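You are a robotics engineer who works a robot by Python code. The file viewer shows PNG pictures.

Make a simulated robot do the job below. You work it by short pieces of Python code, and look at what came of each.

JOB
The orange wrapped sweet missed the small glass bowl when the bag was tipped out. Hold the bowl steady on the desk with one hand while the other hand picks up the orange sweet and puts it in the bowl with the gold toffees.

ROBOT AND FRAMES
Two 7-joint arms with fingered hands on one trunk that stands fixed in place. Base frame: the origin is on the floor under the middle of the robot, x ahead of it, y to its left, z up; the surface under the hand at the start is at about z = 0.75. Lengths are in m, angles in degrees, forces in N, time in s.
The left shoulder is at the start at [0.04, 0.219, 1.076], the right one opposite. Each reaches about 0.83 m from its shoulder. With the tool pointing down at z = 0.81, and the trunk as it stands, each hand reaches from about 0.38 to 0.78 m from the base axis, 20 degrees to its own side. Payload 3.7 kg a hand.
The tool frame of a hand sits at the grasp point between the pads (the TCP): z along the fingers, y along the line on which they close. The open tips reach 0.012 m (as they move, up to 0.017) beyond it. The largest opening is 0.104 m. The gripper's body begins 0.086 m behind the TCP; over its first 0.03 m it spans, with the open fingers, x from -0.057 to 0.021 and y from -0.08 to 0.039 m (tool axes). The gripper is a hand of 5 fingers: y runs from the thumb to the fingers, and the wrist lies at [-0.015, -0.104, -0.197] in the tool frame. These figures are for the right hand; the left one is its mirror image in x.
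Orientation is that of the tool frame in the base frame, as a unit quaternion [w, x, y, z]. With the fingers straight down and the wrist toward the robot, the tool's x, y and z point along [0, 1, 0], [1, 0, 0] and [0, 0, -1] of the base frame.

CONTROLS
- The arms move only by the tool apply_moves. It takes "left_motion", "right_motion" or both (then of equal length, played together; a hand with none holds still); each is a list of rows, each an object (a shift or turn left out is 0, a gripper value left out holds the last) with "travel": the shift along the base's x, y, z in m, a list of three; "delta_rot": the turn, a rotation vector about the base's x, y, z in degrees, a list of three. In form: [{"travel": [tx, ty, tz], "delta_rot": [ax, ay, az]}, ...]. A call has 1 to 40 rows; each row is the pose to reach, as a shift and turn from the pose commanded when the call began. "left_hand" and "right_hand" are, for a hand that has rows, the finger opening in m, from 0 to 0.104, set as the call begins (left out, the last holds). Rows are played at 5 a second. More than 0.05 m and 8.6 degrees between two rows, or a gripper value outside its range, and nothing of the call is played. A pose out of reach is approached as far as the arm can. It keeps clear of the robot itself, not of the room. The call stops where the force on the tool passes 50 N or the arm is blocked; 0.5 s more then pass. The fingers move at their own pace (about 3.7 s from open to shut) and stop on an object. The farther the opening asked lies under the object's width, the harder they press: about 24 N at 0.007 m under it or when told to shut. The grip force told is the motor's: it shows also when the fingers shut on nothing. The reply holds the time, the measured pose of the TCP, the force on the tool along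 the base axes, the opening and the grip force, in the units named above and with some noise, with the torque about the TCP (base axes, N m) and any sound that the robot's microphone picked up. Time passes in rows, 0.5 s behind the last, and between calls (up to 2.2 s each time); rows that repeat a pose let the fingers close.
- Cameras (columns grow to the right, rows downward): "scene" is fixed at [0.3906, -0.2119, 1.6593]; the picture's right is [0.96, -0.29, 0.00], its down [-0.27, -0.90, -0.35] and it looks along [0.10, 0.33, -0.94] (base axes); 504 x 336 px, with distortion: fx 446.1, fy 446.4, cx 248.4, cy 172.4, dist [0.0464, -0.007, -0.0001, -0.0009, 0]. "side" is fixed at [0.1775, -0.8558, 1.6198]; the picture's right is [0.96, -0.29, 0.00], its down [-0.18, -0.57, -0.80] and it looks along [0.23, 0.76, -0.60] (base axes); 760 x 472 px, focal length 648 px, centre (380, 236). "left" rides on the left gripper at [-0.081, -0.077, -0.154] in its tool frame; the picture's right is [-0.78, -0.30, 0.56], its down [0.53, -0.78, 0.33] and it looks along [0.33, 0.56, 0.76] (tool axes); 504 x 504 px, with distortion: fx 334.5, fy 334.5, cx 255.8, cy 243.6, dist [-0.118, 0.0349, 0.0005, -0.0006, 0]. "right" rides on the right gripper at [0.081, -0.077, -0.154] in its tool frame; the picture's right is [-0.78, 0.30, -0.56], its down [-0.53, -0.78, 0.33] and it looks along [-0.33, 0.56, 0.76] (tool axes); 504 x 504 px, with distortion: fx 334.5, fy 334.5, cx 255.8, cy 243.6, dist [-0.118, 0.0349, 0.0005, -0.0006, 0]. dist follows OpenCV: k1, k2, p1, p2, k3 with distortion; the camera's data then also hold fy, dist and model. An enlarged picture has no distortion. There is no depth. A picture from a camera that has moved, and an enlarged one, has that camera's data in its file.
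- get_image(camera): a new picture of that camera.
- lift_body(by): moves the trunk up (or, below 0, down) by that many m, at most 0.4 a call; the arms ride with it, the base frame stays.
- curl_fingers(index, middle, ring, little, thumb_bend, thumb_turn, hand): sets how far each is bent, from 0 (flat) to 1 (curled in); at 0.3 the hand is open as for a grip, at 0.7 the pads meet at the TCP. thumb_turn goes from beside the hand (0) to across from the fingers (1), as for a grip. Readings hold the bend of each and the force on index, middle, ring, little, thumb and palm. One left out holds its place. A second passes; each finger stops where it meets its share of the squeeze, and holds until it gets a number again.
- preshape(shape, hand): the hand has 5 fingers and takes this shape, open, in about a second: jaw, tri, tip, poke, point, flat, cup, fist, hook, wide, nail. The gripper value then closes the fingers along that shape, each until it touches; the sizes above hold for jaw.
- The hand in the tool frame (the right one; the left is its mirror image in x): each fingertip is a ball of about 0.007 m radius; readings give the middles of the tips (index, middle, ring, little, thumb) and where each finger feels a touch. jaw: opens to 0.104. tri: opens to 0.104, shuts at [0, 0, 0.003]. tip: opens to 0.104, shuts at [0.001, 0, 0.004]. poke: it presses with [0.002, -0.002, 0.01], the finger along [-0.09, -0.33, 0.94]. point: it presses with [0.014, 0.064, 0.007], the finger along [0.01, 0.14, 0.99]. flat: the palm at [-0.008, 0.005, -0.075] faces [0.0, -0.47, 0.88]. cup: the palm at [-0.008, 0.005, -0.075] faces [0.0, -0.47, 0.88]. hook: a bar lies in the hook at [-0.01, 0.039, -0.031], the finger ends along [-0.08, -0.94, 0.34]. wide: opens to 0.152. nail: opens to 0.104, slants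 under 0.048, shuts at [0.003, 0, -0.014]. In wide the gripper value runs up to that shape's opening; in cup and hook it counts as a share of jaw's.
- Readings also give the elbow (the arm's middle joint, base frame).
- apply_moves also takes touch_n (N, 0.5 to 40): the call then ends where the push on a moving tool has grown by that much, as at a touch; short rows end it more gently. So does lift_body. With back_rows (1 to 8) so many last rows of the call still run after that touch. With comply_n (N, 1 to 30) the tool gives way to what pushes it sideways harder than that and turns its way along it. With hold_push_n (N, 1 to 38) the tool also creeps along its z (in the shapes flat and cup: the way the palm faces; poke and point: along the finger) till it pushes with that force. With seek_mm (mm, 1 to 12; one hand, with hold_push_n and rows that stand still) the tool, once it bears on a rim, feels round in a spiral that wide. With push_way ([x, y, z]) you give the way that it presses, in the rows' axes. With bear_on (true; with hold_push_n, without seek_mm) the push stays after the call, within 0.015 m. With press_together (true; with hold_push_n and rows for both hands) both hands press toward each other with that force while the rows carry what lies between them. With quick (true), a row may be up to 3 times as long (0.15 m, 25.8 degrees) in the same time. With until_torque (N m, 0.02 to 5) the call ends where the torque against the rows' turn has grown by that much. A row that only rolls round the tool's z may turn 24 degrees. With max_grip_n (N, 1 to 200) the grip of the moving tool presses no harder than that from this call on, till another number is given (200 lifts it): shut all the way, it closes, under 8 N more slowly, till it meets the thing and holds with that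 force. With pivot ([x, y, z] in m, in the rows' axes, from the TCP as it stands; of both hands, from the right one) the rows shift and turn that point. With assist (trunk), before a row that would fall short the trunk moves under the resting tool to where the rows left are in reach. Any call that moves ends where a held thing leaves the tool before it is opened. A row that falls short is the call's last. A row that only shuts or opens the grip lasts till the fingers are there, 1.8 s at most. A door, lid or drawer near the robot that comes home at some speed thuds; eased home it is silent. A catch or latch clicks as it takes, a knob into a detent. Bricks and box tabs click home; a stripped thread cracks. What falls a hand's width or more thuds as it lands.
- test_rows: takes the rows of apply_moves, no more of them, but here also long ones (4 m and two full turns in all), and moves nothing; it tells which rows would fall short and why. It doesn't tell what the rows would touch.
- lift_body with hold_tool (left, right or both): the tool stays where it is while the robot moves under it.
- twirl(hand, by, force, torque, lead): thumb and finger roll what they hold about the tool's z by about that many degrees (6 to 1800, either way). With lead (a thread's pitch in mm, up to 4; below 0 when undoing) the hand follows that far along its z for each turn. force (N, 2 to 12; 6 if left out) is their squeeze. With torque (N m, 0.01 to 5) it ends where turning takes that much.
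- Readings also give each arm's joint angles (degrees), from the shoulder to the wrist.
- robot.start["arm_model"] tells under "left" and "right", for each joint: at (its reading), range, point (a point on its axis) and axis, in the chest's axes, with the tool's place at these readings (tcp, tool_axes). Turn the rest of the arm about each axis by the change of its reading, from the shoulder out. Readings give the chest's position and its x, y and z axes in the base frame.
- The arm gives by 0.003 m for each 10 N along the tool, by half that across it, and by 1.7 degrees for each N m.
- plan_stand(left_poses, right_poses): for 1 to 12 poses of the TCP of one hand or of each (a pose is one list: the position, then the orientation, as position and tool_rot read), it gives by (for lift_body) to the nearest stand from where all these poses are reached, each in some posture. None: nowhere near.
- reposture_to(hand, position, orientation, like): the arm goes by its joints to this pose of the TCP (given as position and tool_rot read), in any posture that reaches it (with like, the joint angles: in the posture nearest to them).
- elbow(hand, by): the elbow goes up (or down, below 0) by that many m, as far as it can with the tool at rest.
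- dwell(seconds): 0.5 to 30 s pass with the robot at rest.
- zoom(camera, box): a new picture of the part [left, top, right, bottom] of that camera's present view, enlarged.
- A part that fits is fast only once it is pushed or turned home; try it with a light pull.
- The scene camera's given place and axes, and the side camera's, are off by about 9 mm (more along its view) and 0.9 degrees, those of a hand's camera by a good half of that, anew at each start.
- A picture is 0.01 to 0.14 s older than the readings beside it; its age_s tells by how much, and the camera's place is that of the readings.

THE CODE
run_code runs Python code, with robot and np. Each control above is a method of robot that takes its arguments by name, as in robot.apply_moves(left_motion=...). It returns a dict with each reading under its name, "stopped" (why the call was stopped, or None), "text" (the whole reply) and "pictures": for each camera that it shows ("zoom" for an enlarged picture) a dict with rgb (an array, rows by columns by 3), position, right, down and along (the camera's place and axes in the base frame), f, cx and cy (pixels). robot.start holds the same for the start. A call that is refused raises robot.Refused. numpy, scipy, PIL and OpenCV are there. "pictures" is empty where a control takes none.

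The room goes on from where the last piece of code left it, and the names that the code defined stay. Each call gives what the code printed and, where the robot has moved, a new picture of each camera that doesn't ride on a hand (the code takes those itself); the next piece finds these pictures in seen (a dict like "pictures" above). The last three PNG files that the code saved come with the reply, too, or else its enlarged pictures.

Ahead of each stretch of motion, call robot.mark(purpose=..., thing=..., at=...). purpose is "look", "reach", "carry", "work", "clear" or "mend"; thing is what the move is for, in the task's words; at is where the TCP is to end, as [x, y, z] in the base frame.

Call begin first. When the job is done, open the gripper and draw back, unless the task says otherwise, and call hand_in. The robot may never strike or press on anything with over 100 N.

Request:
begin()

```text
The code runs in /workdir/runs/start0.
clock: 0.0
left_position: [0.5696, 0.1563, 1.1039]
left_tool_rot: [0.0, 0.707, 0.708, -0.001]
left_ft_force: [0.3, 0.4, 0.9]
left_torque: [0.0, 0.01, 0.01]
left_opening: 0.1036
left_grasp_force: 0.0
left_shape: jaw
left_bend: [0.3, 0.3, 0.3, 0.3, 0.3, 0.97]
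left_finger forces: [0.0, 0.0, 0.1, 0.1, 0.2, 0.0]
left_fingertips: [[-0.0062, 0.0586, 0.0032], [0.0115, 0.0586, 0.0046], [0.0278, 0.0601, -0.0002], [0.0425, 0.057, -0.0189], [0.0003, -0.0588, 0.0016]]
left_joint angles: [99.8, 30.1, -60.5, 83.7, 64.7, -101.1, 45.0]
left_elbow: [0.3157, 0.3628, 1.1314]
right_position: [0.5015, -0.2365, 1.0755]
right_tool_rot: [-0.001, 0.707, 0.707, -0.001]
right_ft_force: [0.3, 0.1, -0.2]
right_torque: [0.0, -0.01, -0.02]
right_opening: 0.1038
right_grasp_force: 0.1
right_shape: jaw
right_bend: [0.3, 0.3, 0.3, 0.3, 0.3, 0.97]
right_finger forces: [0.0, 0.0, 0.1, 0.0, 0.0, 0.1]
right_fingertips: [[0.0058, 0.0576, 0.0024], [-0.0106, 0.0587, 0.0042], [-0.0278, 0.0592, -0.0003], [-0.0428, 0.0565, -0.0195], [-0.0003, -0.0587, 0.0025]]
right_joint angles: [91.0, 47.4, -51.5, 104.1, -111.0, 104.8, -134.3]
right_elbow: [0.2659, -0.4423, 1.0929]
trunk travel left (down, up): [-0.313, 0.159]
chest position: [0.0024, 0.0001, 1.0736]
chest axes: [[1.0, 0.0002, -0.0023], [-0.0002, 1.0, 0.0005], [0.0023, -0.0005, 1.0]]
at 0 s; pictures: scene, side
```

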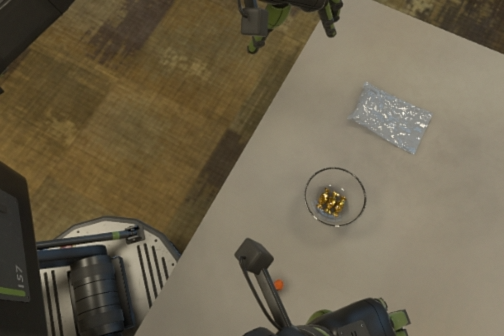

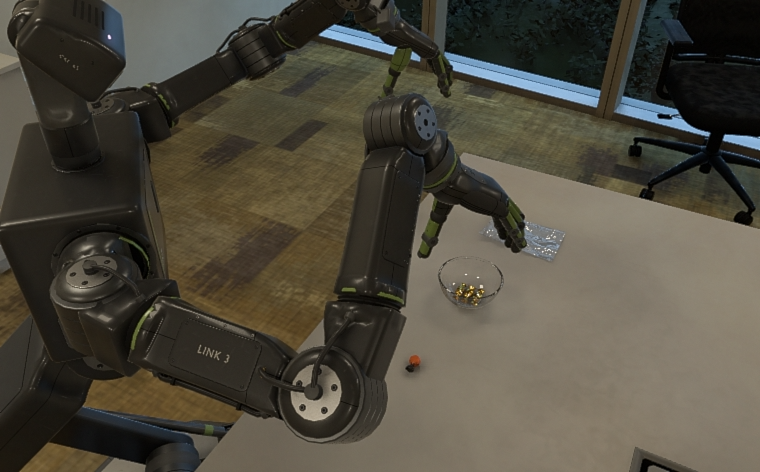

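```python
from PIL import Image
import cv2, json
print(robot.start.keys())
for k,v in robot.start['pictures'].items():
    print(k,{a:b for a,b in v.items() if a!='rgb'})
print(robot.start['arm_model'])
z1=robot.zoom(camera='scene',box=[290,150,386,246])
z2=robot.zoom(camera='scene',box=[250,258,306,314])
z3=robot.zoom(camera='side',box=[385,335,445,395])
for n,z in (('z1',z1),('z2',z2),('z3',z3)):
    p=z['pictures']['zoom']; print(p['rgb'].shape,{a:b for a,b in p.items() if a!='rgb'})
    Image.fromarray(p['rgb']).save(n+'.png')
```

```text
dict_keys(['stopped', 'text', 'clock', 'left_position', 'left_tool_rot', 'left_ft_force', 'left_torque', 'left_opening', 'left_grasp_force', 'left_shape', 'left_bend', 'left_finger forces', 'left_fingertips', 'left_joint angles', 'left_elbow', 'right_position', 'right_tool_rot', 'right_ft_force', 'right_torque', 'right_opening', 'right_grasp_force', 'right_shape', 'right_bend', 'right_finger forces', 'right_fingertips', 'right_joint angles', 'right_elbow', 'trunk travel left (down, up)', 'chest position', 'chest axes', 'pictures', 'arm_model'])
scene {'position': array([ 0.3906, -0.2119,  1.6593]), 'right': array([ 0.9567, -0.2911,  0.    ]), 'down': array([-0.2732, -0.8976, -0.3461]), 'along': array([ 0.1008,  0.3311, -0.9382]), 'f': 446.1, 'cx': 248.4, 'cy': 172.4, 'fy': 446.4, 'dist': array([ 0.0464, -0.007 , -0.0001, -0.0009,  0.    ]), 'model': 'radial', 'age_s': 0.064}
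right {'position': array([ 0.4245, -0.1562,  1.229 ]), 'right': array([ 0.2977, -0.7766,  0.5552]), 'down': array([-0.7771, -0.535 , -0.3315]), 'along': array([ 0.5545, -0.3327, -0.7628]), 'f': 334.5, 'cx': 255.8, 'cy': 243.6, 'fy': 334.5, 'dist': array([-0.118 ,  0.0349,  0.0005, -0.0006,  0.    ]), 'model': 'radial', 'age_s': 0.049}
left {'position': array([0.4919, 0.0753, 1.2594]), 'right': array([-0.2958, -0.7759, -0.5572]), 'down': array([-0.7777,  0.5343, -0.3311]), 'along': array([ 0.5547,  0.3353, -0.7615]), 'f': 334.5, 'cx': 255.8, 'cy': 243.6, 'fy': 334.5, 'dist': array([-0.118 ,  0.0349,  0.0005, -0.0006,  0.    ]), 'model': 'radial', 'age_s': 0.023}
side {'position': array([ 0.1775, -0.8558,  1.6198]), 'right': array([ 0.9563, -0.2923,  0.    ]), 'down': array([-0.1755, -0.5741, -0.7998]), 'along': array([ 0.2337,  0.7648, -0.6003]), 'f': 648.4, 'cx': 380.0, 'cy': 236.0, 'age_s': 0.067}
{'left': {'at': [99.78, 30.12, -60.52, 83.72, 64.66, -101.1, 44.99], 'range': [[-66.0, 170.0], [-23.0, 147.0], [-147.0, 147.0], [2.0, 144.0], [-164.0, 164.0], [-115.0, 115.0], [-172.0, 172.0]], 'point': [[0.0376, 0.1511, 0.0006], [0.0376, 0.2196, 0.0006], [0.1187, 0.2674, 0.0147], [0.3148, 0.3638, 0.0589], [0.3719, 0.3104, 0.1144], [0.4588, 0.1724, 0.2285], [0.492, 0.1724, 0.1847]], 'axis': [[0.0, -1.0, 0.0005], [-0.1722, 0.0004, 0.9851], [-0.8521, -0.5019, -0.1487], [0.3932, -0.4261, -0.8148], [-0.4367, 0.6933, -0.5733], [-0.563, -0.7077, -0.4269], [-0.6044, 0.0003, 0.7967]], 'slides': [False, False, False, False, False, False, False], 'tcp': [0.5639, 0.1573, 0.0316], 'tool_axes': [[-0.0002, 1.0, -0.0006], [1.0, 0.0002, 0.0032], [0.0032, -0.0006, -1.0]]}, 'right': {'at': [90.99, 47.39, -51.5, 104.05, -111.0, 104.82, -134.26], 'range': [[-66.0, 170.0], [-23.0, 147.0], [-147.0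, 147.0], [2.0, 144.0], [-164.0, 164.0], [-115.0, 115.0], [-172.0, 172.0]], 'point': [[0.0376, -0.1501, 0.0007], [0.0376, -0.2186, 0.0008], [0.102, -0.2887, 0.0021], [0.2636, -0.4415, 0.0177], [0.3153, -0.3883, 0.0784], [0.3914, -0.2503, 0.2], [0.4246, -0.2503, 0.1562]], 'axis': [[0.0, -1.0, 0.0005], [0.0195, -0.0005, -0.9998], [0.6769, -0.7359, 0.0135], [-0.4734, -0.4212, 0.7737], [0.3824, 0.6929, 0.6112], [-0.5712, 0.6973, -0.4331], [0.6043, 0.0002, -0.7967]], 'slides': [False, False, False, False, False, False, False], 'tcp': [0.4965, -0.2353, 0.0031], 'tool_axes': [[-0.0009, 1.0, -0.0004], [1.0, 0.0009, 0.0032], [0.0032, -0.0004, -1.0]]}}
(332, 504, 3) {'position': array([ 0.3906, -0.2119,  1.6593]), 'right': array([ 0.9567, -0.2911,  0.    ]), 'down': array([-0.2732, -0.8976, -0.3461]), 'along': array([ 0.1008,  0.3311, -0.9382]), 'f': 1543.7, 'cx': -57.2, 'cy': 77.3, 'age_s': 0.064}
(332, 504, 3) {'position': array([ 0.3906, -0.2119,  1.6593]), 'right': array([ 0.9567, -0.2911,  0.    ]), 'down': array([-0.2732, -0.8976, -0.3461]), 'along': array([ 0.1008,  0.3311, -0.9382]), 'f': 2664.3, 'cx': 75.2, 'cy': -509.8, 'age_s': 0.064}
(472, 760, 3) {'position': array([ 0.1775, -0.8558,  1.6198]), 'right': array([ 0.9563, -0.2923,  0.    ]), 'down': array([-0.1755, -0.5741, -0.7998]), 'along': array([ 0.2337,  0.7648, -0.6003]), 'f': 5100.8, 'cx': 104.7, 'cy': -778.8, 'age_s': 0.067}
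at 0 s; pictures: z1.png, z2.png, z3.png
```

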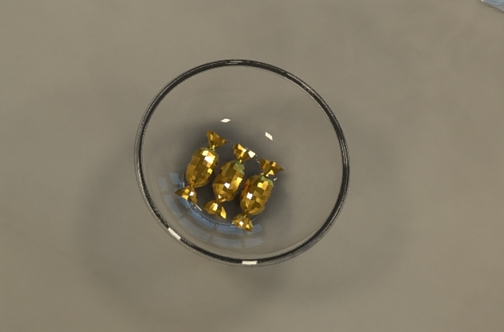

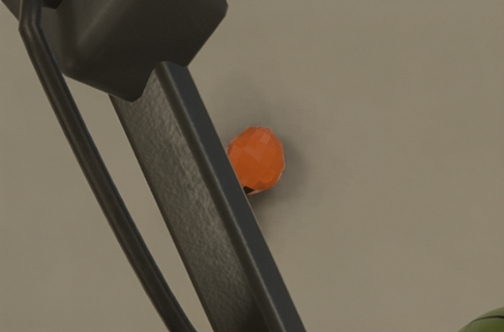

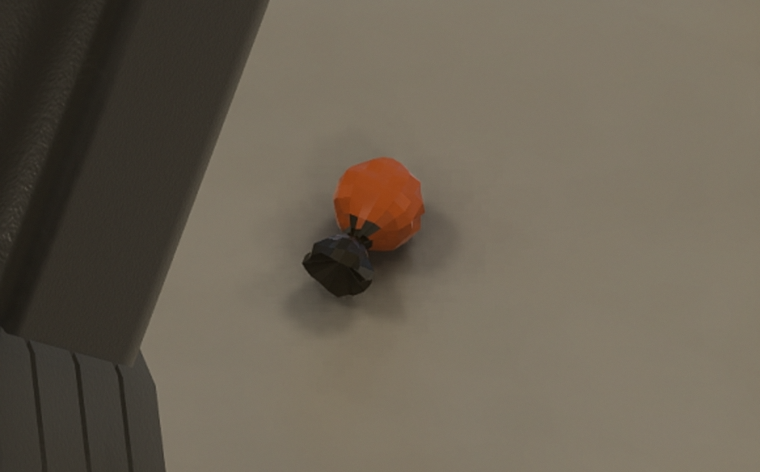

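```python
gl=robot.get_image(camera='left')['pictures']['left']
gr=robot.get_image(camera='right')['pictures']['right']
z4=robot.zoom(camera='side',box=[420,240,520,320])
Image.fromarray(gl['rgb']).resize((1008,1008)).save('l.png');Image.fromarray(gr['rgb']).resize((1008,1008)).save('r.png')
Image.fromarray(z4['pictures']['zoom']['rgb']).save('z4.png')
print({a:b for a,b in z4['pictures']['zoom'].items() if a!='rgb'})
```

```text
{'position': array([ 0.1775, -0.8558,  1.6198]), 'right': array([ 0.9563, -0.2923,  0.    ]), 'down': array([-0.1755, -0.5741, -0.7998]), 'along': array([ 0.2337,  0.7648, -0.6003]), 'f': 3825.6, 'cx': -151.0, 'cy': -23.6, 'age_s': 0.067}
at 0 s; pictures: l.png, r.png, z4.png
```

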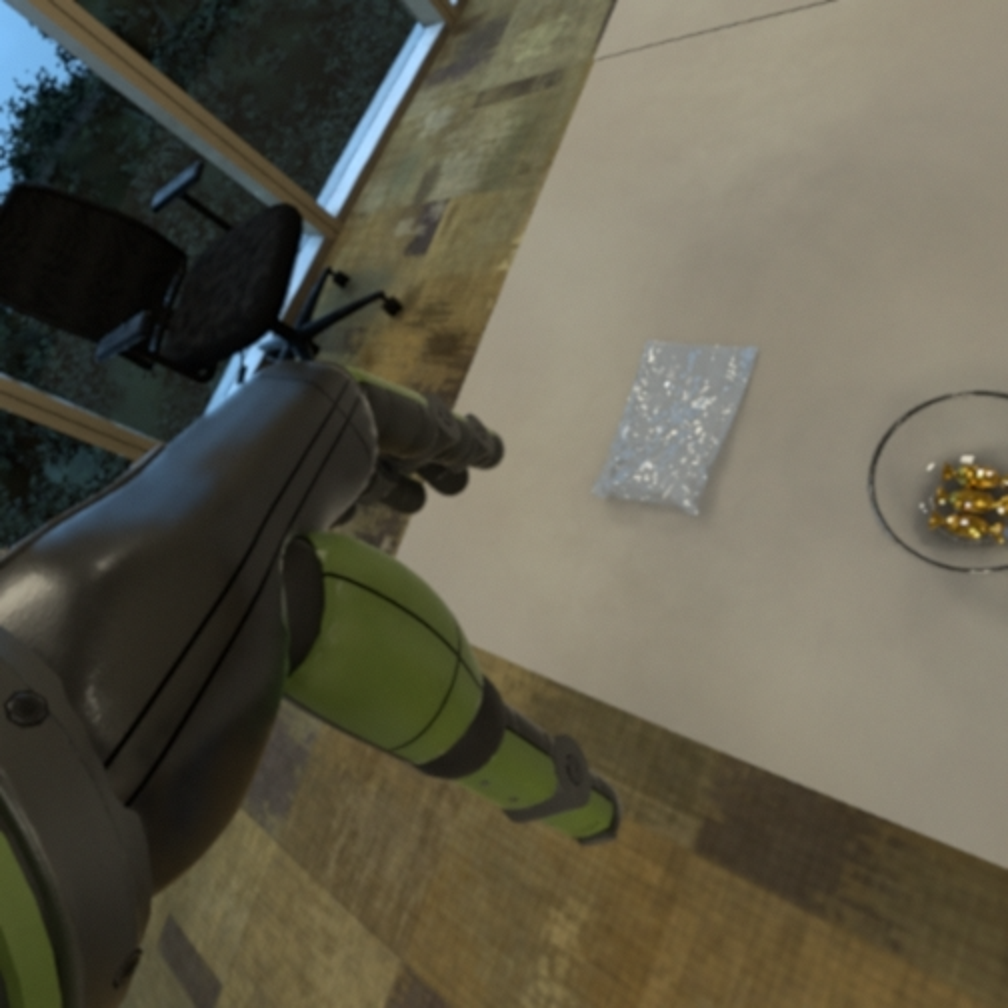

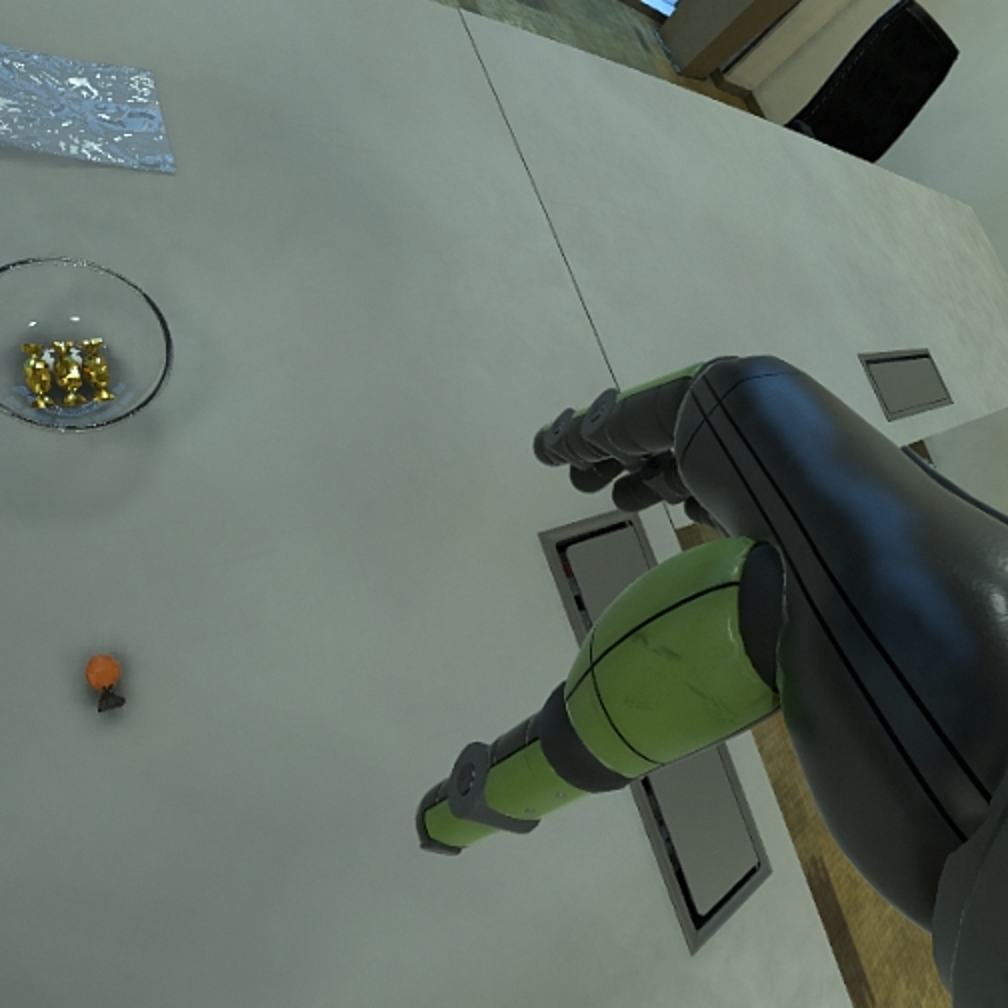

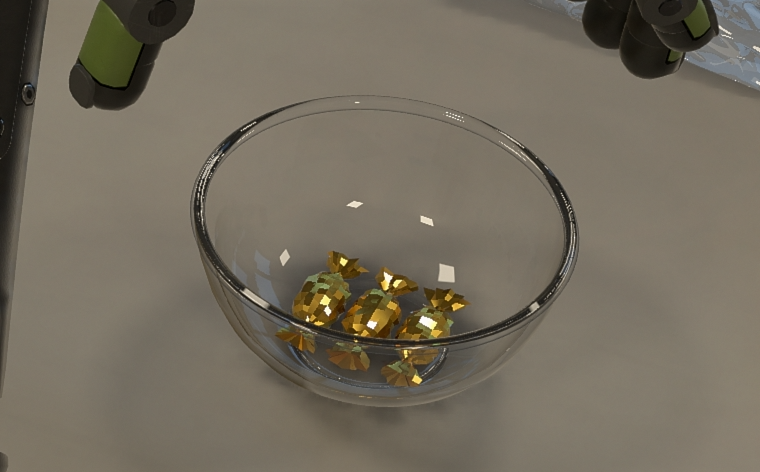

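```python
z5=robot.zoom(camera='right',box=[10,300,94,384])
z6=robot.zoom(camera='right',box=[0,110,120,230])
z7=robot.zoom(camera='left',box=[384,180,504,300])
Z={}
for n,z in (('z1',z1),('z2',z2),('z3',z3),('z4',z4),('z5',z5),('z6',z6),('z7',z7)):
    Z[n]=z['pictures']['zoom']
for n in ('z5','z6','z7'):
    p=Z[n]; print(p['rgb'].shape,{a:b for a,b in p.items() if a!='rgb'})
    Image.fromarray(p['rgb']).save(n+'.png')
```

```text
(504, 504, 3) {'position': array([ 0.4245, -0.1562,  1.229 ]), 'right': array([ 0.2977, -0.7766,  0.5552]), 'down': array([-0.7771, -0.535 , -0.3315]), 'along': array([ 0.5545, -0.3327, -0.7628]), 'f': 1716.6, 'cx': 1358.8, 'cy': -285.0, 'age_s': 0.049}
(504, 504, 3) {'position': array([ 0.4245, -0.1562,  1.229 ]), 'right': array([ 0.2977, -0.7766,  0.5552]), 'down': array([-0.7771, -0.535 , -0.3315]), 'along': array([ 0.5545, -0.3327, -0.7628]), 'f': 1220.4, 'cx': 1008.9, 'cy': 541.1, 'age_s': 0.049}
(504, 504, 3) {'position': array([0.4919, 0.0753, 1.2594]), 'right': array([-0.2958, -0.7759, -0.5572]), 'down': array([-0.7777,  0.5343, -0.3311]), 'along': array([ 0.5547,  0.3353, -0.7615]), 'f': 1249.6, 'cx': -487.7, 'cy': 266.8, 'age_s': 0.023}
at 0 s; pictures: z5.png, z6.png, z7.png
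```

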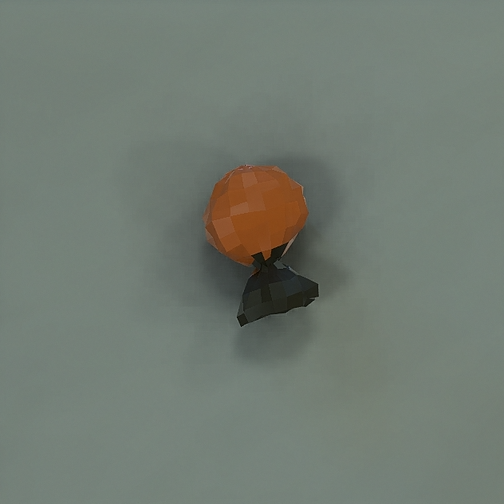

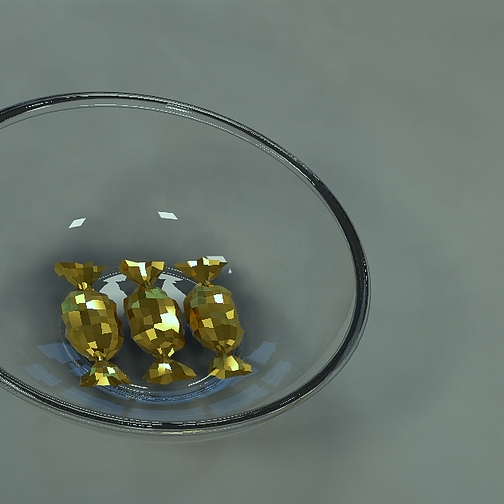

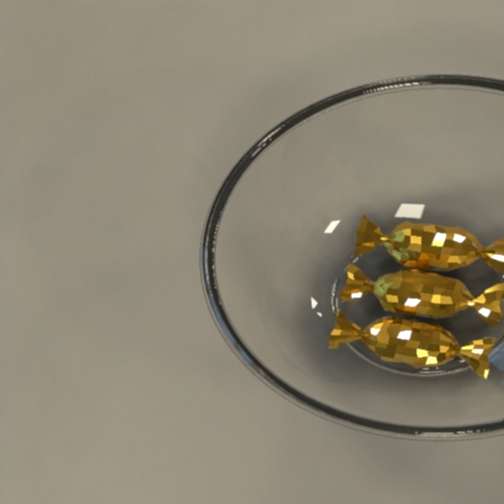

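```python
from scipy.optimize import least_squares
from scipy.spatial.transform import Rotation as Rot
def ray(p,u,v):
    if 'dist' in p:
        K=np.array([[p['f'],0,p['cx']],[0,p.get('fy',p['f']),p['cy']],[0,0,1]])
        x,y=cv2.undistortPoints(np.array([[[u,v]]],float),K,np.array(p['dist']))[0,0]
    else: x,y=(u-p['cx'])/p['f'],(v-p['cy'])/p['f']
    d=p['along']+x*p['right']+y*p['down']; return np.array(p['position']),d/np.linalg.norm(d)
def proj(p,X):
    X=np.atleast_2d(X)-p['position']; c=np.stack([X@p['right'],X@p['down'],X@p['along']],1)
    if 'dist' in p:
        K=np.array([[p['f'],0,p['cx']],[0,p.get('fy',p['f']),p['cy']],[0,0,1]])
        return cv2.projectPoints(c,np.zeros(3),np.zeros(3),K,np.array(p['dist']))[0][:,0]
    return np.stack([p['cx']+p['f']*c[:,0]/c[:,2],p['cy']+p['f']*c[:,1]/c[:,2]],1)
def tri(rs):
    A=np.zeros((3,3));b=np.zeros(3)
    for o,d in rs:
        M=np.eye(3)-np.outer(d,d);A+=M;b+=M@o
    X=np.linalg.solve(A,b)
    return X,[float(np.linalg.norm(np.cross(X-o,d)).round(4)) for o,d in rs]
def onz(p,u,v,z):
    o,d=ray(p,u,v);return o+d*(z-o[2])/d[2]
np.set_printoptions(precision=4,suppress=True)
sw=[('z2',255,159),('z3',379,204),('z5',256,214)]
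print(tri([ray(Z[n],u,v) for n,u,v in sw]))
for n,u,v in sw: print(n,onz(Z[n],u,v,.761))
tf=[('z1',229,180),('z4',372,315),('z6',156,322),('z7',420,293)]
print(tri([ray(Z[n],u,v) for n,u,v in tf]))
for n,u,v in tf: print(n,onz(Z[n],u,v,.763))
print('tail',tri([ray(Z['z3'],338,275),ray(Z['z5'],280,308)]),onz(Z['z3'],338,275,.761),onz(Z['z5'],280,308,.761))
rim={'z1':[(135,162),(236,59),(350,168),(250,265),(168,234),(165,90),(318,93),(320,233)],
'z4':[(191,210),(365,95),(579,235),(390,347),(245,305),(540,310),(240,125),(525,145)],
'z6':[(90,92),(370,290),(170,431),(0,392),(0,109),(300,157),(320,390)],
'z7':[(200,260),(430,74),(440,439),(265,135),(260,380)]}
def res(q,names):
    r=[]
    for n in names:
        for u,v in rim[n]:
            X=onz(Z[n],u,v,q[2]); r.append(np.linalg.norm(X[:2]-q[:2])-q[3])
    return r
for names in (list(rim),['z1','z4'],['z6','z7']):
    s=least_squares(res,[.62,-.03,.8,.06],args=(names,)); print(names,s.x,np.std(s.fun))
for n in rim:
    s=least_squares(lambda q:res([q[0],q[1],.805,q[2]],[n]),[.62,-.03,.06]); print(n,s.x,np.std(s.fun))
S=robot.start['pictures']['scene']
print('bag',[onz(S,u,v,.755) for u,v in [(367,83),(433,113),(415,154),(349,119)]])
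print('edge',[onz(S,u,v,.75) for u,v in [(135,335),(320,20),(355,0),(503,54)]])
```

```text
(array([ 0.4693, -0.1439,  0.7774]), [0.0076, 0.011, 0.0104])
z2 [ 0.4754 -0.1364  0.761 ]
z3 [ 0.4636 -0.129   0.761 ]
z5 [ 0.4774 -0.1521  0.761 ]
(array([ 0.6231, -0.0171,  0.7794]), [0.0066, 0.0102, 0.0128, 0.0038])
z1 [ 0.633  -0.0092  0.763 ]
z4 [0.623  0.0047 0.763 ]
z6 [ 0.632  -0.0255  0.763 ]
z7 [ 0.6288 -0.0166  0.763 ]
tail (array([ 0.4513, -0.1644,  0.7811]), [0.0097, 0.0097]) [ 0.4481 -0.1459  0.761 ] [ 0.4623 -0.1674  0.761 ]
['z1', 'z4', 'z6', 'z7'] [ 0.6198 -0.0186  0.8246  0.0614] 0.006271922337233715
['z1', 'z4'] [ 0.6224 -0.0106  0.8188  0.0619] 0.005106593691278601
['z6', 'z7'] [ 0.6338 -0.0204  0.7969  0.0629] 0.002404617185375756
z1 [ 0.6332 -0.0094  0.0619] 0.0010058959906083331
z4 [0.6234 0.0058 0.0637] 0.0006703625349209535
z6 [ 0.6326 -0.0244  0.0621] 0.0008140741346396796
z7 [ 0.6291 -0.0167  0.0605] 0.0003074565469122882
bag [array([0.8156, 0.2385, 0.755 ]), array([0.9275, 0.1225, 0.755 ]), array([0.848 , 0.0423, 0.755 ]), array([0.7421, 0.1639, 0.755 ])]
edge [array([ 0.1865, -0.1432,  0.75  ]), array([0.7742, 0.4408, 0.75  ]), array([0.8784, 0.4717, 0.75  ]), array([1.152, 0.219, 0.75 ])]
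at 0 s; pictures: none, as the robot has not moved
```

```python
def zm(name,cam,box):
    p=robot.zoom(camera=cam,box=[int(round(b)) for b in box])['pictures']['zoom']; p['cam']=cam; Z[name]=p; return p
for n,c in (('z1','scene'),('z2','scene'),('z3','side'),('z4','side'),('z5','right'),('z6','right'),('z7','left')): Z[n]['cam']=c
def Rq(q): return Rot.from_quat([q[1],q[2],q[3],q[0]]).as_matrix()
def tips(r,h): return np.array(r[h+'_position'])+np.array(r[h+'_fingertips'])@Rq(r[h+'_tool_rot']).T
def draw(p,pts,rad=0.007,sc=2,col=(255,0,0),im=None):
    if im is None: im=cv2.resize(p['rgb'],None,fx=sc,fy=sc,interpolation=cv2.INTER_CUBIC)
    for X in np.atleast_2d(pts):
        u,v=proj(p,X)[0]; d=(X-p['position'])@p['along']
        if d>0 and abs(u)<5000 and abs(v)<5000:
            cv2.circle(im,(int(round((u+.5)*sc-.5)),int(round((v+.5)*sc-.5))),max(1,int(rad*p['f']/d*sc)),col,1,cv2.LINE_AA)
    return im
r0=robot.start
T=np.vstack([tips(r0,'left'),tips(r0,'right')])
zm('s_r','side',[400,180,545,270]); zm('s_l','side',[365,45,470,110]); zm('c_l','scene',[240,0,350,72])
zm('r_t','right',[180,190,430,440]); zm('l_t','left',[120,190,370,440])
Image.fromarray(np.vstack([draw(Z['s_r'],T,sc=1),draw(Z['s_l'],T,sc=1)])).save('a.png')
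Image.fromarray(draw(Z['c_l'],T)).save('b.png')
Image.fromarray(np.hstack([draw(Z['l_t'],T[:5],sc=1.5),draw(Z['r_t'],T[5:],sc=1.5)])).save('c.png')
```

```text
at 0 s; pictures: a.png, b.png, c.png
```

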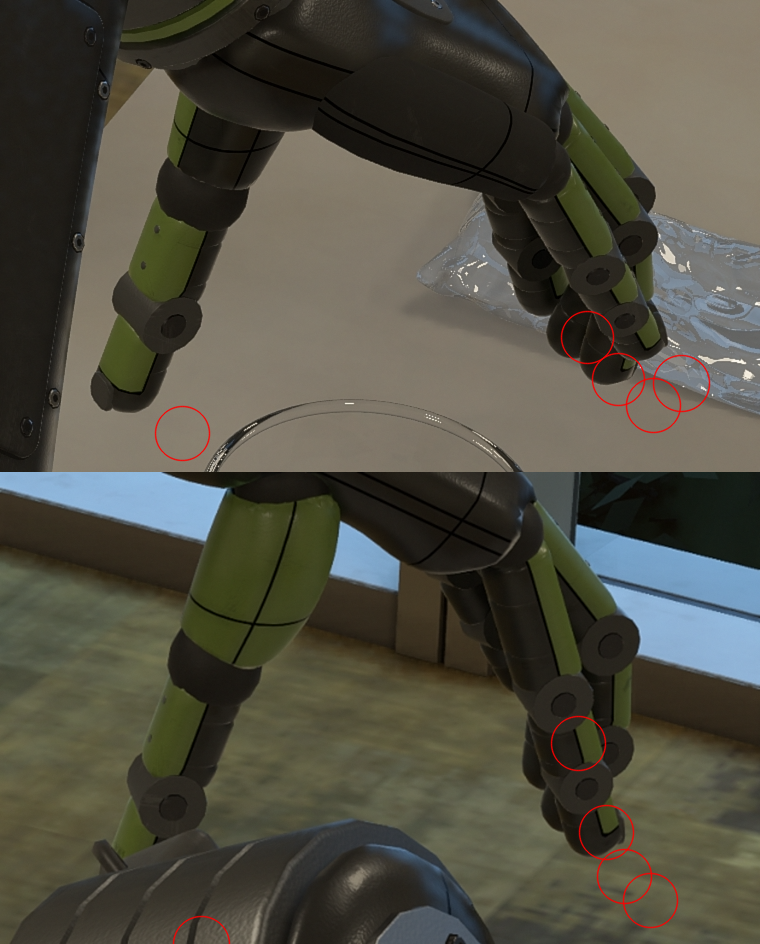

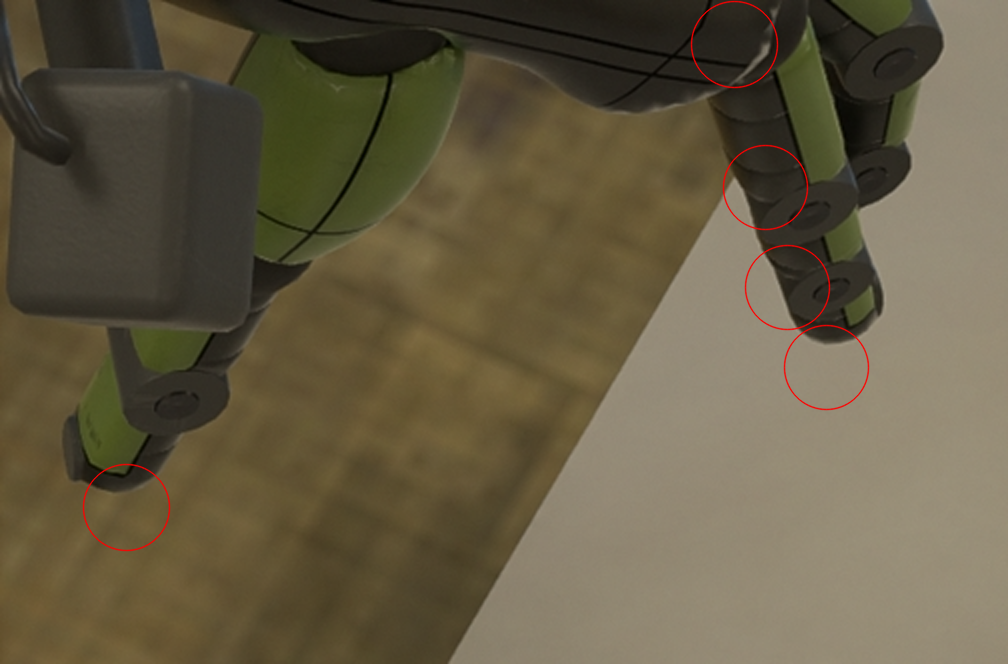

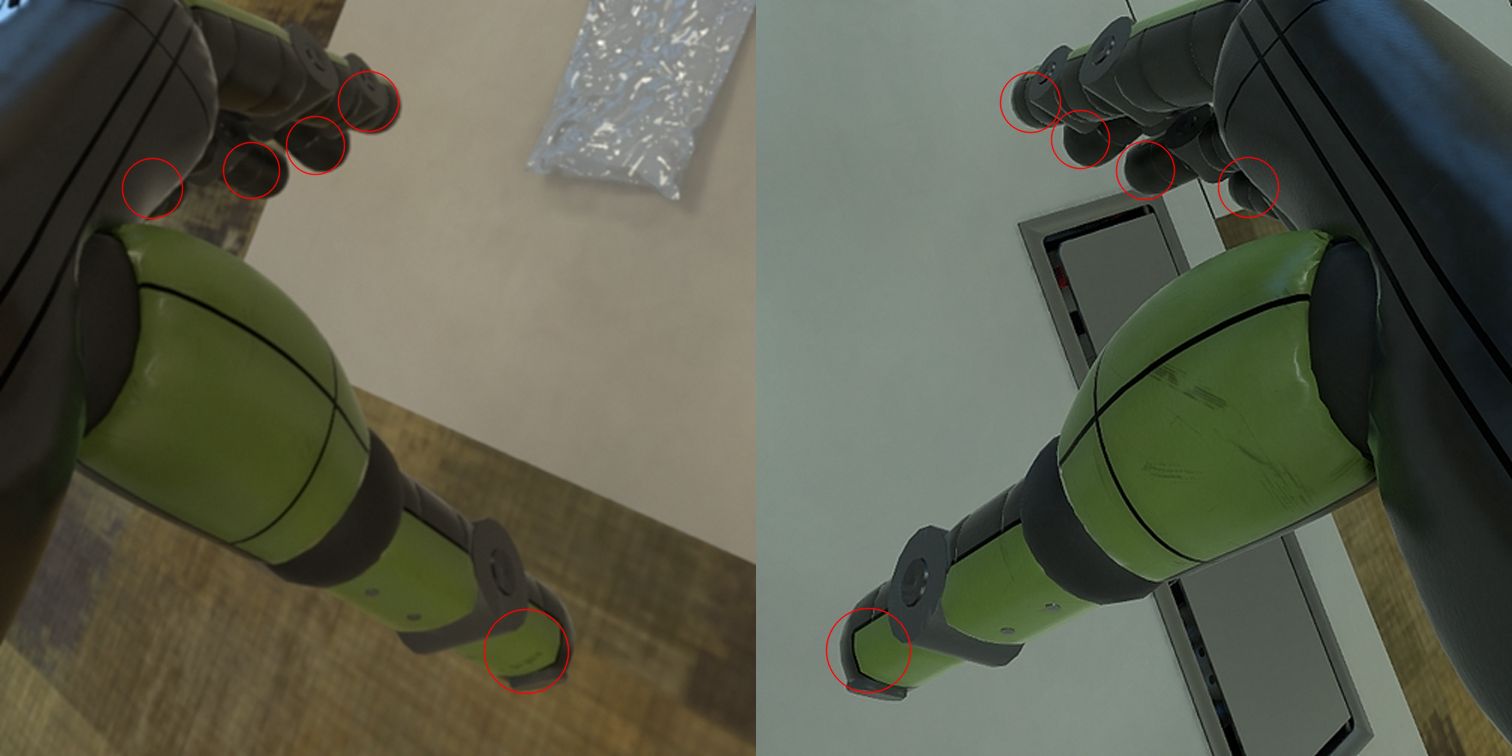

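```python
cams=['scene','side','left','right']
def corr(p,c):
    A=np.stack([p['right'],p['down'],p['along']],1)
    B=A@Rot.from_rotvec(c[3:]).as_matrix()
    q=dict(p); q['position']=p['position']+A@c[:3]; q['right'],q['down'],q['along']=B.T
    return q
TL,TR=tips(r0,'left'),tips(r0,'right')
known=[('s_r',127,385,TR[4]),('s_r',639,333,TR[3]),('s_r',606,357,TR[2]),('s_r',572,332,TR[1]),('s_r',541,291,TR[0]),
('s_l',592,357,TL[0]),('c_l',416,151,TL[0]),('c_l',60,224,TL[4])]
for (u,v,i) in [(1042,101,0),(1091,139,1),(1153,167,2),(882,648,4)]: known.append(('r_t',(u-756)/1.5,v/1.5,TR[i]))
for (u,v,i) in [(371,104,0),(320,146,1),(260,171,2),(532,641,4)]: known.append(('l_t',u/1.5,v/1.5,TL[i]))
feats={'sweet':sw,'t2':tf,
't1':[('z1',202,167),('z4',321,299),('z6',91,322),('z7',410,342)],
't3':[('z1',256,195),('z4',424,334),('z6',215,318),('z7',433,246)],
'neck':[('z3',357,238),('z5',268,266)]}
def ba():
    fn=list(feats)
    def f(x):
        C={c:x[6*i:6*i+6] for i,c in enumerate(cams)}; q=x[24:28]; P=x[28:].reshape(-1,3); r=[]
        for c in cams:
            k=1 if c in('scene','side') else .55
            r+=list(C[c]/(k*np.array([.005,.005,.008,.01,.01,.01])))
        W={n:corr(Z[n],C[Z[n]['cam']]) for n in Z}
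        def e(n,u,v,X,s):
            o,d=ray(W[n],u,v); return list(np.cross(X-o,d)/s)
        for n,u,v,X in known: r+=e(n,u,v,X,.0012)
        for k,X in zip(fn,P):
            for n,u,v in feats[k]: r+=e(n,u,v,X,.0008)
        for n in rim:
            for u,v in rim[n]:
                r.append((np.linalg.norm(onz(W[n],u,v,q[2])[:2]-q[:2])-q[3])/.0008)
        return np.array(r)
    x0=np.r_[np.zeros(24),.63,-.02,.805,.062,np.concatenate([tri([ray(Z[n],u,v) for n,u,v in feats[k]])[0] for k in fn])]
    s=least_squares(f,x0,x_scale=.01); sd=np.sqrt(np.diag(np.linalg.inv(s.jac.T@s.jac)))
    C={c:s.x[6*i:6*i+6] for i,c in enumerate(cams)}
    print('rms',np.sqrt(np.mean(s.fun**2)),'max',np.abs(s.fun).max()); print(C); print('rim',s.x[24:28],sd[24:28])
    P=dict(zip(fn,s.x[28:].reshape(-1,3)))
    for i,k in enumerate(fn): print(k,P[k],sd[28+3*i:31+3*i])
    return C,s.x[24:28],P
C,RIM,P=ba()
def W(n): return corr(Z[n],C[Z[n]['cam']])
for n,a,b in (('z5',(204,214),(308,210)),('z5',(250,164),(250,266)),('z3',(334,200),(425,208)),('z3',(381,157),(381,251)),('z2',(257,126),(255,192))):
    o,d1=ray(W(n),*a);_,d2=ray(W(n),*b);print(n,np.arccos(d1@d2)*np.linalg.norm(P['sweet']-o))
print([onz(W('z5'),u,v,P['neck'][2]) for u,v in [(238,326),(319,292)]])
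```

```text
rms 0.5609971605779676 max 2.3853981214851796
{'scene': array([ 0.0022,  0.0027, -0.0006, -0.0105, -0.0022, -0.0038]), 'side': array([ 0.0053,  0.0024,  0.0096, -0.0115,  0.0094, -0.0002]), 'left': array([-0.0015,  0.0001, -0.0046,  0.0034,  0.002 , -0.0031]), 'right': array([-0.0012, -0.0006, -0.0013, -0.0038, -0.0067,  0.0004])}
rim [ 0.6296 -0.0207  0.8041  0.0619] [0.0012 0.0011 0.0021 0.0003]
sweet [ 0.4736 -0.1482  0.7576] [0.0012 0.0012 0.0027]
t2 [ 0.6297 -0.0206  0.7609] [0.0014 0.0012 0.0027]
t1 [ 0.6169 -0.008   0.7611] [0.0014 0.0013 0.0027]
t3 [ 0.6423 -0.0335  0.7605] [0.0015 0.0012 0.0027]
neck [ 0.4653 -0.1566  0.7585] [0.0013 0.0012 0.0027]
z5 0.01988885862159759
z5 0.0223470822825108
z3 0.02003861122108325
z3 0.020297661803236878
z2 0.02112696061244635
[array([ 0.4524, -0.1585,  0.7585]), array([ 0.4647, -0.1688,  0.7585])]
at 0 s; pictures: none, as the robot has not moved
```

```python
zm('b2','side',[430,255,510,315])
p=W('b2'); im=cv2.resize(p['rgb'],None,fx=2,fy=2,interpolation=cv2.INTER_CUBIC)
sil=[(200,260),(215,305),(245,350),(290,383),(340,401),(385,406),(440,400),(490,378),(530,340)]
for z in np.arange(.75,.806,.005):
    rr=[np.linalg.norm(onz(W('z4'),u,v,z)[:2]-RIM[:2]) for u,v in sil]; print(round(z,3),np.round(min(rr),4),np.argmin(rr))
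Image.fromarray(np.clip((im.astype(float)-50)*2.2,0,255).astype(np.uint8)).save('a.png')
R0=np.array([[0,1,0],[1,0,0],[0,0,-1.]]).T
def Rt(yaw,lean=0,roll=0):
    # lean>0: fingers tip toward tool +y (hand leans back over its wrist)
    return Rot.from_euler('z',yaw,degrees=True).as_matrix()@Rot.from_euler('y',-lean,degrees=True).as_matrix()@Rot.from_euler('x',roll,degrees=True).as_matrix()@R0
def row(p0,Ra,p1,Rb): return {'travel':(np.array(p1)-p0).tolist(),'delta_rot':Rot.from_matrix(Rb@Ra.T).as_rotvec(degrees=True).tolist()}
cmd={h:(np.array(r0[h+'_position']),Rq(r0[h+'_tool_rot'])) for h in ('left','right')}
BC=np.array([.6293,-.0205])
for yaw in (-55,-65,-75):
    R=Rt(yaw,18); d=np.array([np.cos(np.radians(yaw)),np.sin(np.radians(yaw))])
    g=np.r_[BC-.058*d,.797]
    print(yaw,g,robot.test_rows(left_motion=[row(*cmd['left'],g-.06*R[:,2],R),row(*cmd['left'],g,R)])['text'])
for yaw in (-45,-30,-20):
    R=Rt(yaw); g=np.array([.4736,-.1482,.764]); R2=Rt(30)
    print(yaw,robot.test_rows(right_motion=[row(*cmd['right'],g+[0,0,.06],R),row(*cmd['right'],g,R),row(*cmd['right'],g+[0,0,.08],R),row(*cmd['right'],[.63,-.025,.85],R2),row(*cmd['right'],[.63,-.025,.785],R2)]))
```

```text
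0.75 0.0308 5
0.755 0.036 5
0.76 0.0412 5
0.765 0.0464 5
0.77 0.0506 7
0.775 0.0536 8
0.78 0.0553 8
0.785 0.0575 8
0.79 0.0586 0
0.795 0.06 0
0.8 0.062 0
0.805 0.0644 0
-55 [0.596 0.027 0.797] every row is in reach
left fingertips at the last pose, as now bent (base frame): [[0.621, -0.022, 0.813], [0.636, -0.013, 0.812], [0.65, -0.003, 0.817], [0.657, 0.013, 0.834], [0.562, 0.073, 0.778]]
-65 [0.6048 0.0321 0.797 ] every row is in reach
left fingertips at the last pose, as now bent (base frame): [[0.621, -0.021, 0.813], [0.637, -0.015, 0.812], [0.652, -0.007, 0.817], [0.662, 0.007, 0.834], [0.579, 0.083, 0.778]]
-75 [0.6143 0.0355 0.797 ] every row is in reach
left fingertips at the last pose, as now bent (base frame): [[0.621, -0.02, 0.813], [0.638, -0.017, 0.812], [0.654, -0.012, 0.817], [0.666, 0.0, 0.834], [0.598, 0.09, 0.778]]
-45 {'stopped': None, 'text': 'every row is in reach\nright fingertips at the last pose, as now bent (base frame): [[0.676, 0.01, 0.783], [0.685, -0.004, 0.782], [0.694, -0.019, 0.786], [0.699, -0.033, 0.805], [0.578, -0.054, 0.784]]', 'every row is in reach': '', 'right fingertips at the last pose, as now bent (base frame)': [[0.676, 0.01, 0.783], [0.685, -0.004, 0.782], [0.694, -0.019, 0.786], [0.699, -0.033, 0.805], [0.578, -0.054, 0.784]], 'pictures': {}}
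-30 {'stopped': None, 'text': 'every row is in reach\nright fingertips at the last pose, as now bent (base frame): [[0.676, 0.01, 0.783], [0.685, -0.004, 0.782], [0.694, -0.019, 0.786], [0.699, -0.033, 0.805], [0.578, -0.054, 0.784]]', 'every row is in reach': '', 'right fingertips at the last pose, as now bent (base frame)': [[0.676, 0.01, 0.783], [0.685, -0.004, 0.782], [0.694, -0.019, 0.786], [0.699, -0.033, 0.805], [0.578, -0.054, 0.784]], 'pictures': {}}
-20 {'stopped': None, 'text': 'every row is in reach\nright fingertips at the last pose, as now bent (base frame): [[0.676, 0.01, 0.783], [0.685, -0.004, 0.782], [0.694, -0.019, 0.786], [0.699, -0.033, 0.805], [0.578, -0.054, 0.784]]', 'every row is in reach': '', 'right fingertips at the last pose, as now bent (base frame)': [[0.676, 0.01, 0.783], [0.685, -0.004, 0.782], [0.694, -0.019, 0.786], [0.699, -0.033, 0.805], [0.578, -0.054, 0.784]], 'pictures': {}}
at 0 s; pictures: scene, side, a.png
```

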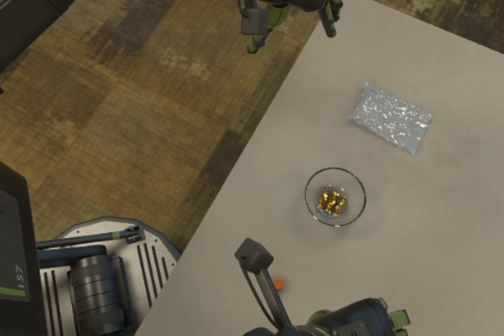

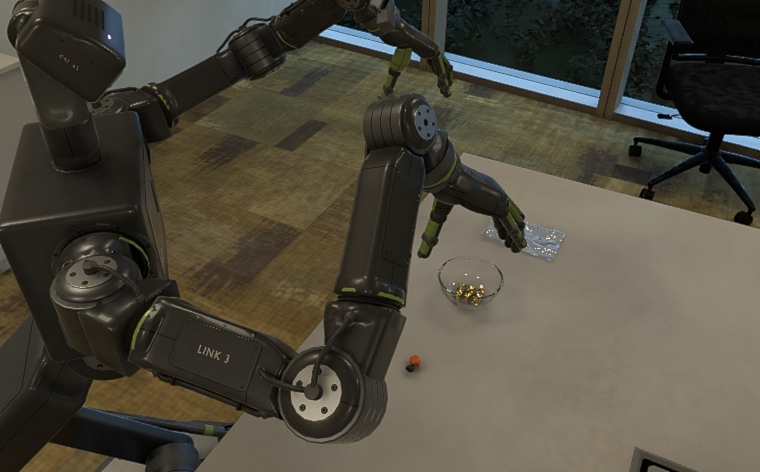

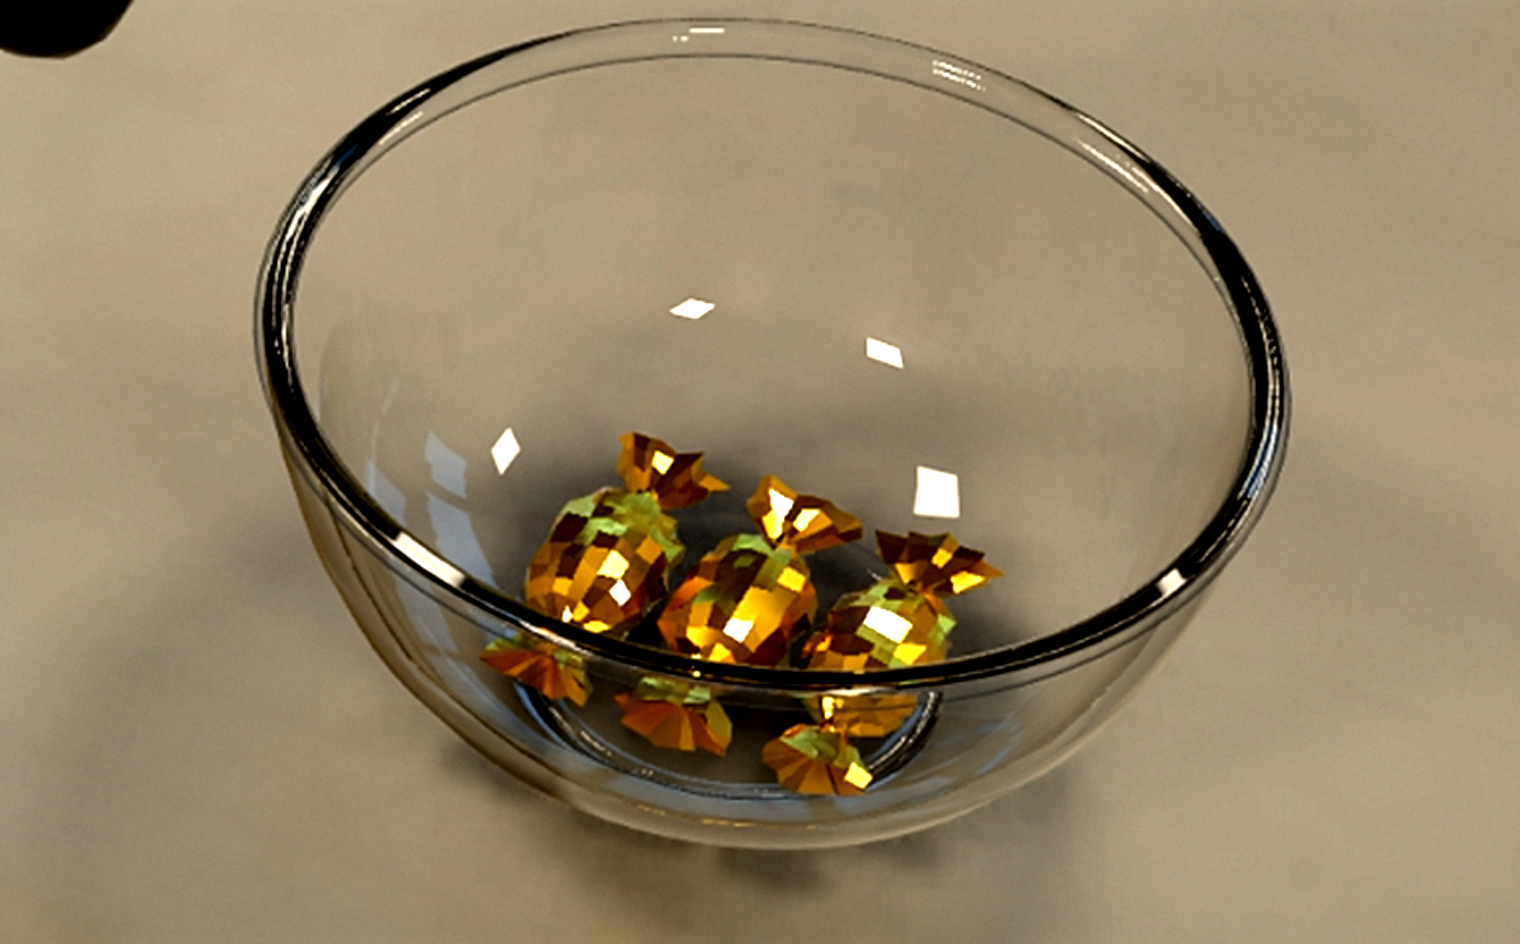

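```python
yawL=-70; RL=Rt(yawL,20); dL=np.array([np.cos(np.radians(yawL)),np.sin(np.radians(yawL))])
gL=np.r_[BC-.058*dL,.797]
robot.mark(purpose='reach',thing='small glass bowl',at=gL.tolist())
r=robot.preshape(shape='tri',hand='left')
print(r['text'])
zm('s_l2','side',[365,35,470,110]); zm('l_t2','left',[120,190,370,440])
Image.fromarray(draw(W('s_l2'),tips(r,'left'),sc=1)).save('a.png')
Image.fromarray(draw(W('l_t2'),tips(r,'left'),sc=1.5)).save('b.png')
```

```text
clock: 0.9
left_position: [0.5698, 0.1559, 1.104]
left_tool_rot: [-0.001, 0.707, 0.708, 0.0]
left_ft_force: [0.1, 0.4, -0.4]
left_torque: [-0.01, 0.01, 0.03]
left_opening: 0.102
left_grasp_force: 0.1
left_shape: tri
left_bend: [0.31, 0.3, 0.92, 0.92, 0.3, 0.97]
left_finger forces: [0.0, 0.0, 0.0, 0.0, 0.0, 0.0]
left_fingertips: [[-0.0085, 0.0582, 0.003], [0.0092, 0.0586, 0.0035], [0.0249, -0.0079, -0.05], [0.0373, -0.009, -0.0555], [0.0003, -0.0588, 0.0016]]
left_joint angles: [99.8, 30.0, -60.6, 83.6, 64.6, -101.1, 45.0]
left_elbow: [0.3162, 0.3643, 1.1325]
right_position: [0.5016, -0.2368, 1.0752]
right_tool_rot: [-0.002, 0.707, 0.707, 0.0]
right_ft_force: [-0.5, 0.2, -0.8]
right_torque: [-0.03, 0.01, -0.02]
right_opening: 0.1038
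right_grasp_force: 0.1
right_shape: jaw
right_bend: [0.3, 0.3, 0.3, 0.3, 0.3, 0.97]
right_finger forces: [0.1, 0.0, 0.0, 0.1, 0.1, 0.0]
right_fingertips: [[0.0058, 0.0576, 0.0024], [-0.0106, 0.0587, 0.0042], [-0.0278, 0.0592, -0.0003], [-0.0428, 0.0565, -0.0195], [-0.0003, -0.0587, 0.0025]]
right_joint angles: [91.0, 47.4, -51.5, 104.0, -111.0, 104.8, -134.3]
right_elbow: [0.2659, -0.4423, 1.0929]
trunk travel left (down, up): [-0.313, 0.159]
chest position: [0.0024, 0.0001, 1.0736]
chest axes: [[1.0, 0.0, -0.0022], [0.0, 1.0, 0.0005], [0.0022, -0.0005, 1.0]]
at 1 s; pictures: scene, side, a.png, b.png
```

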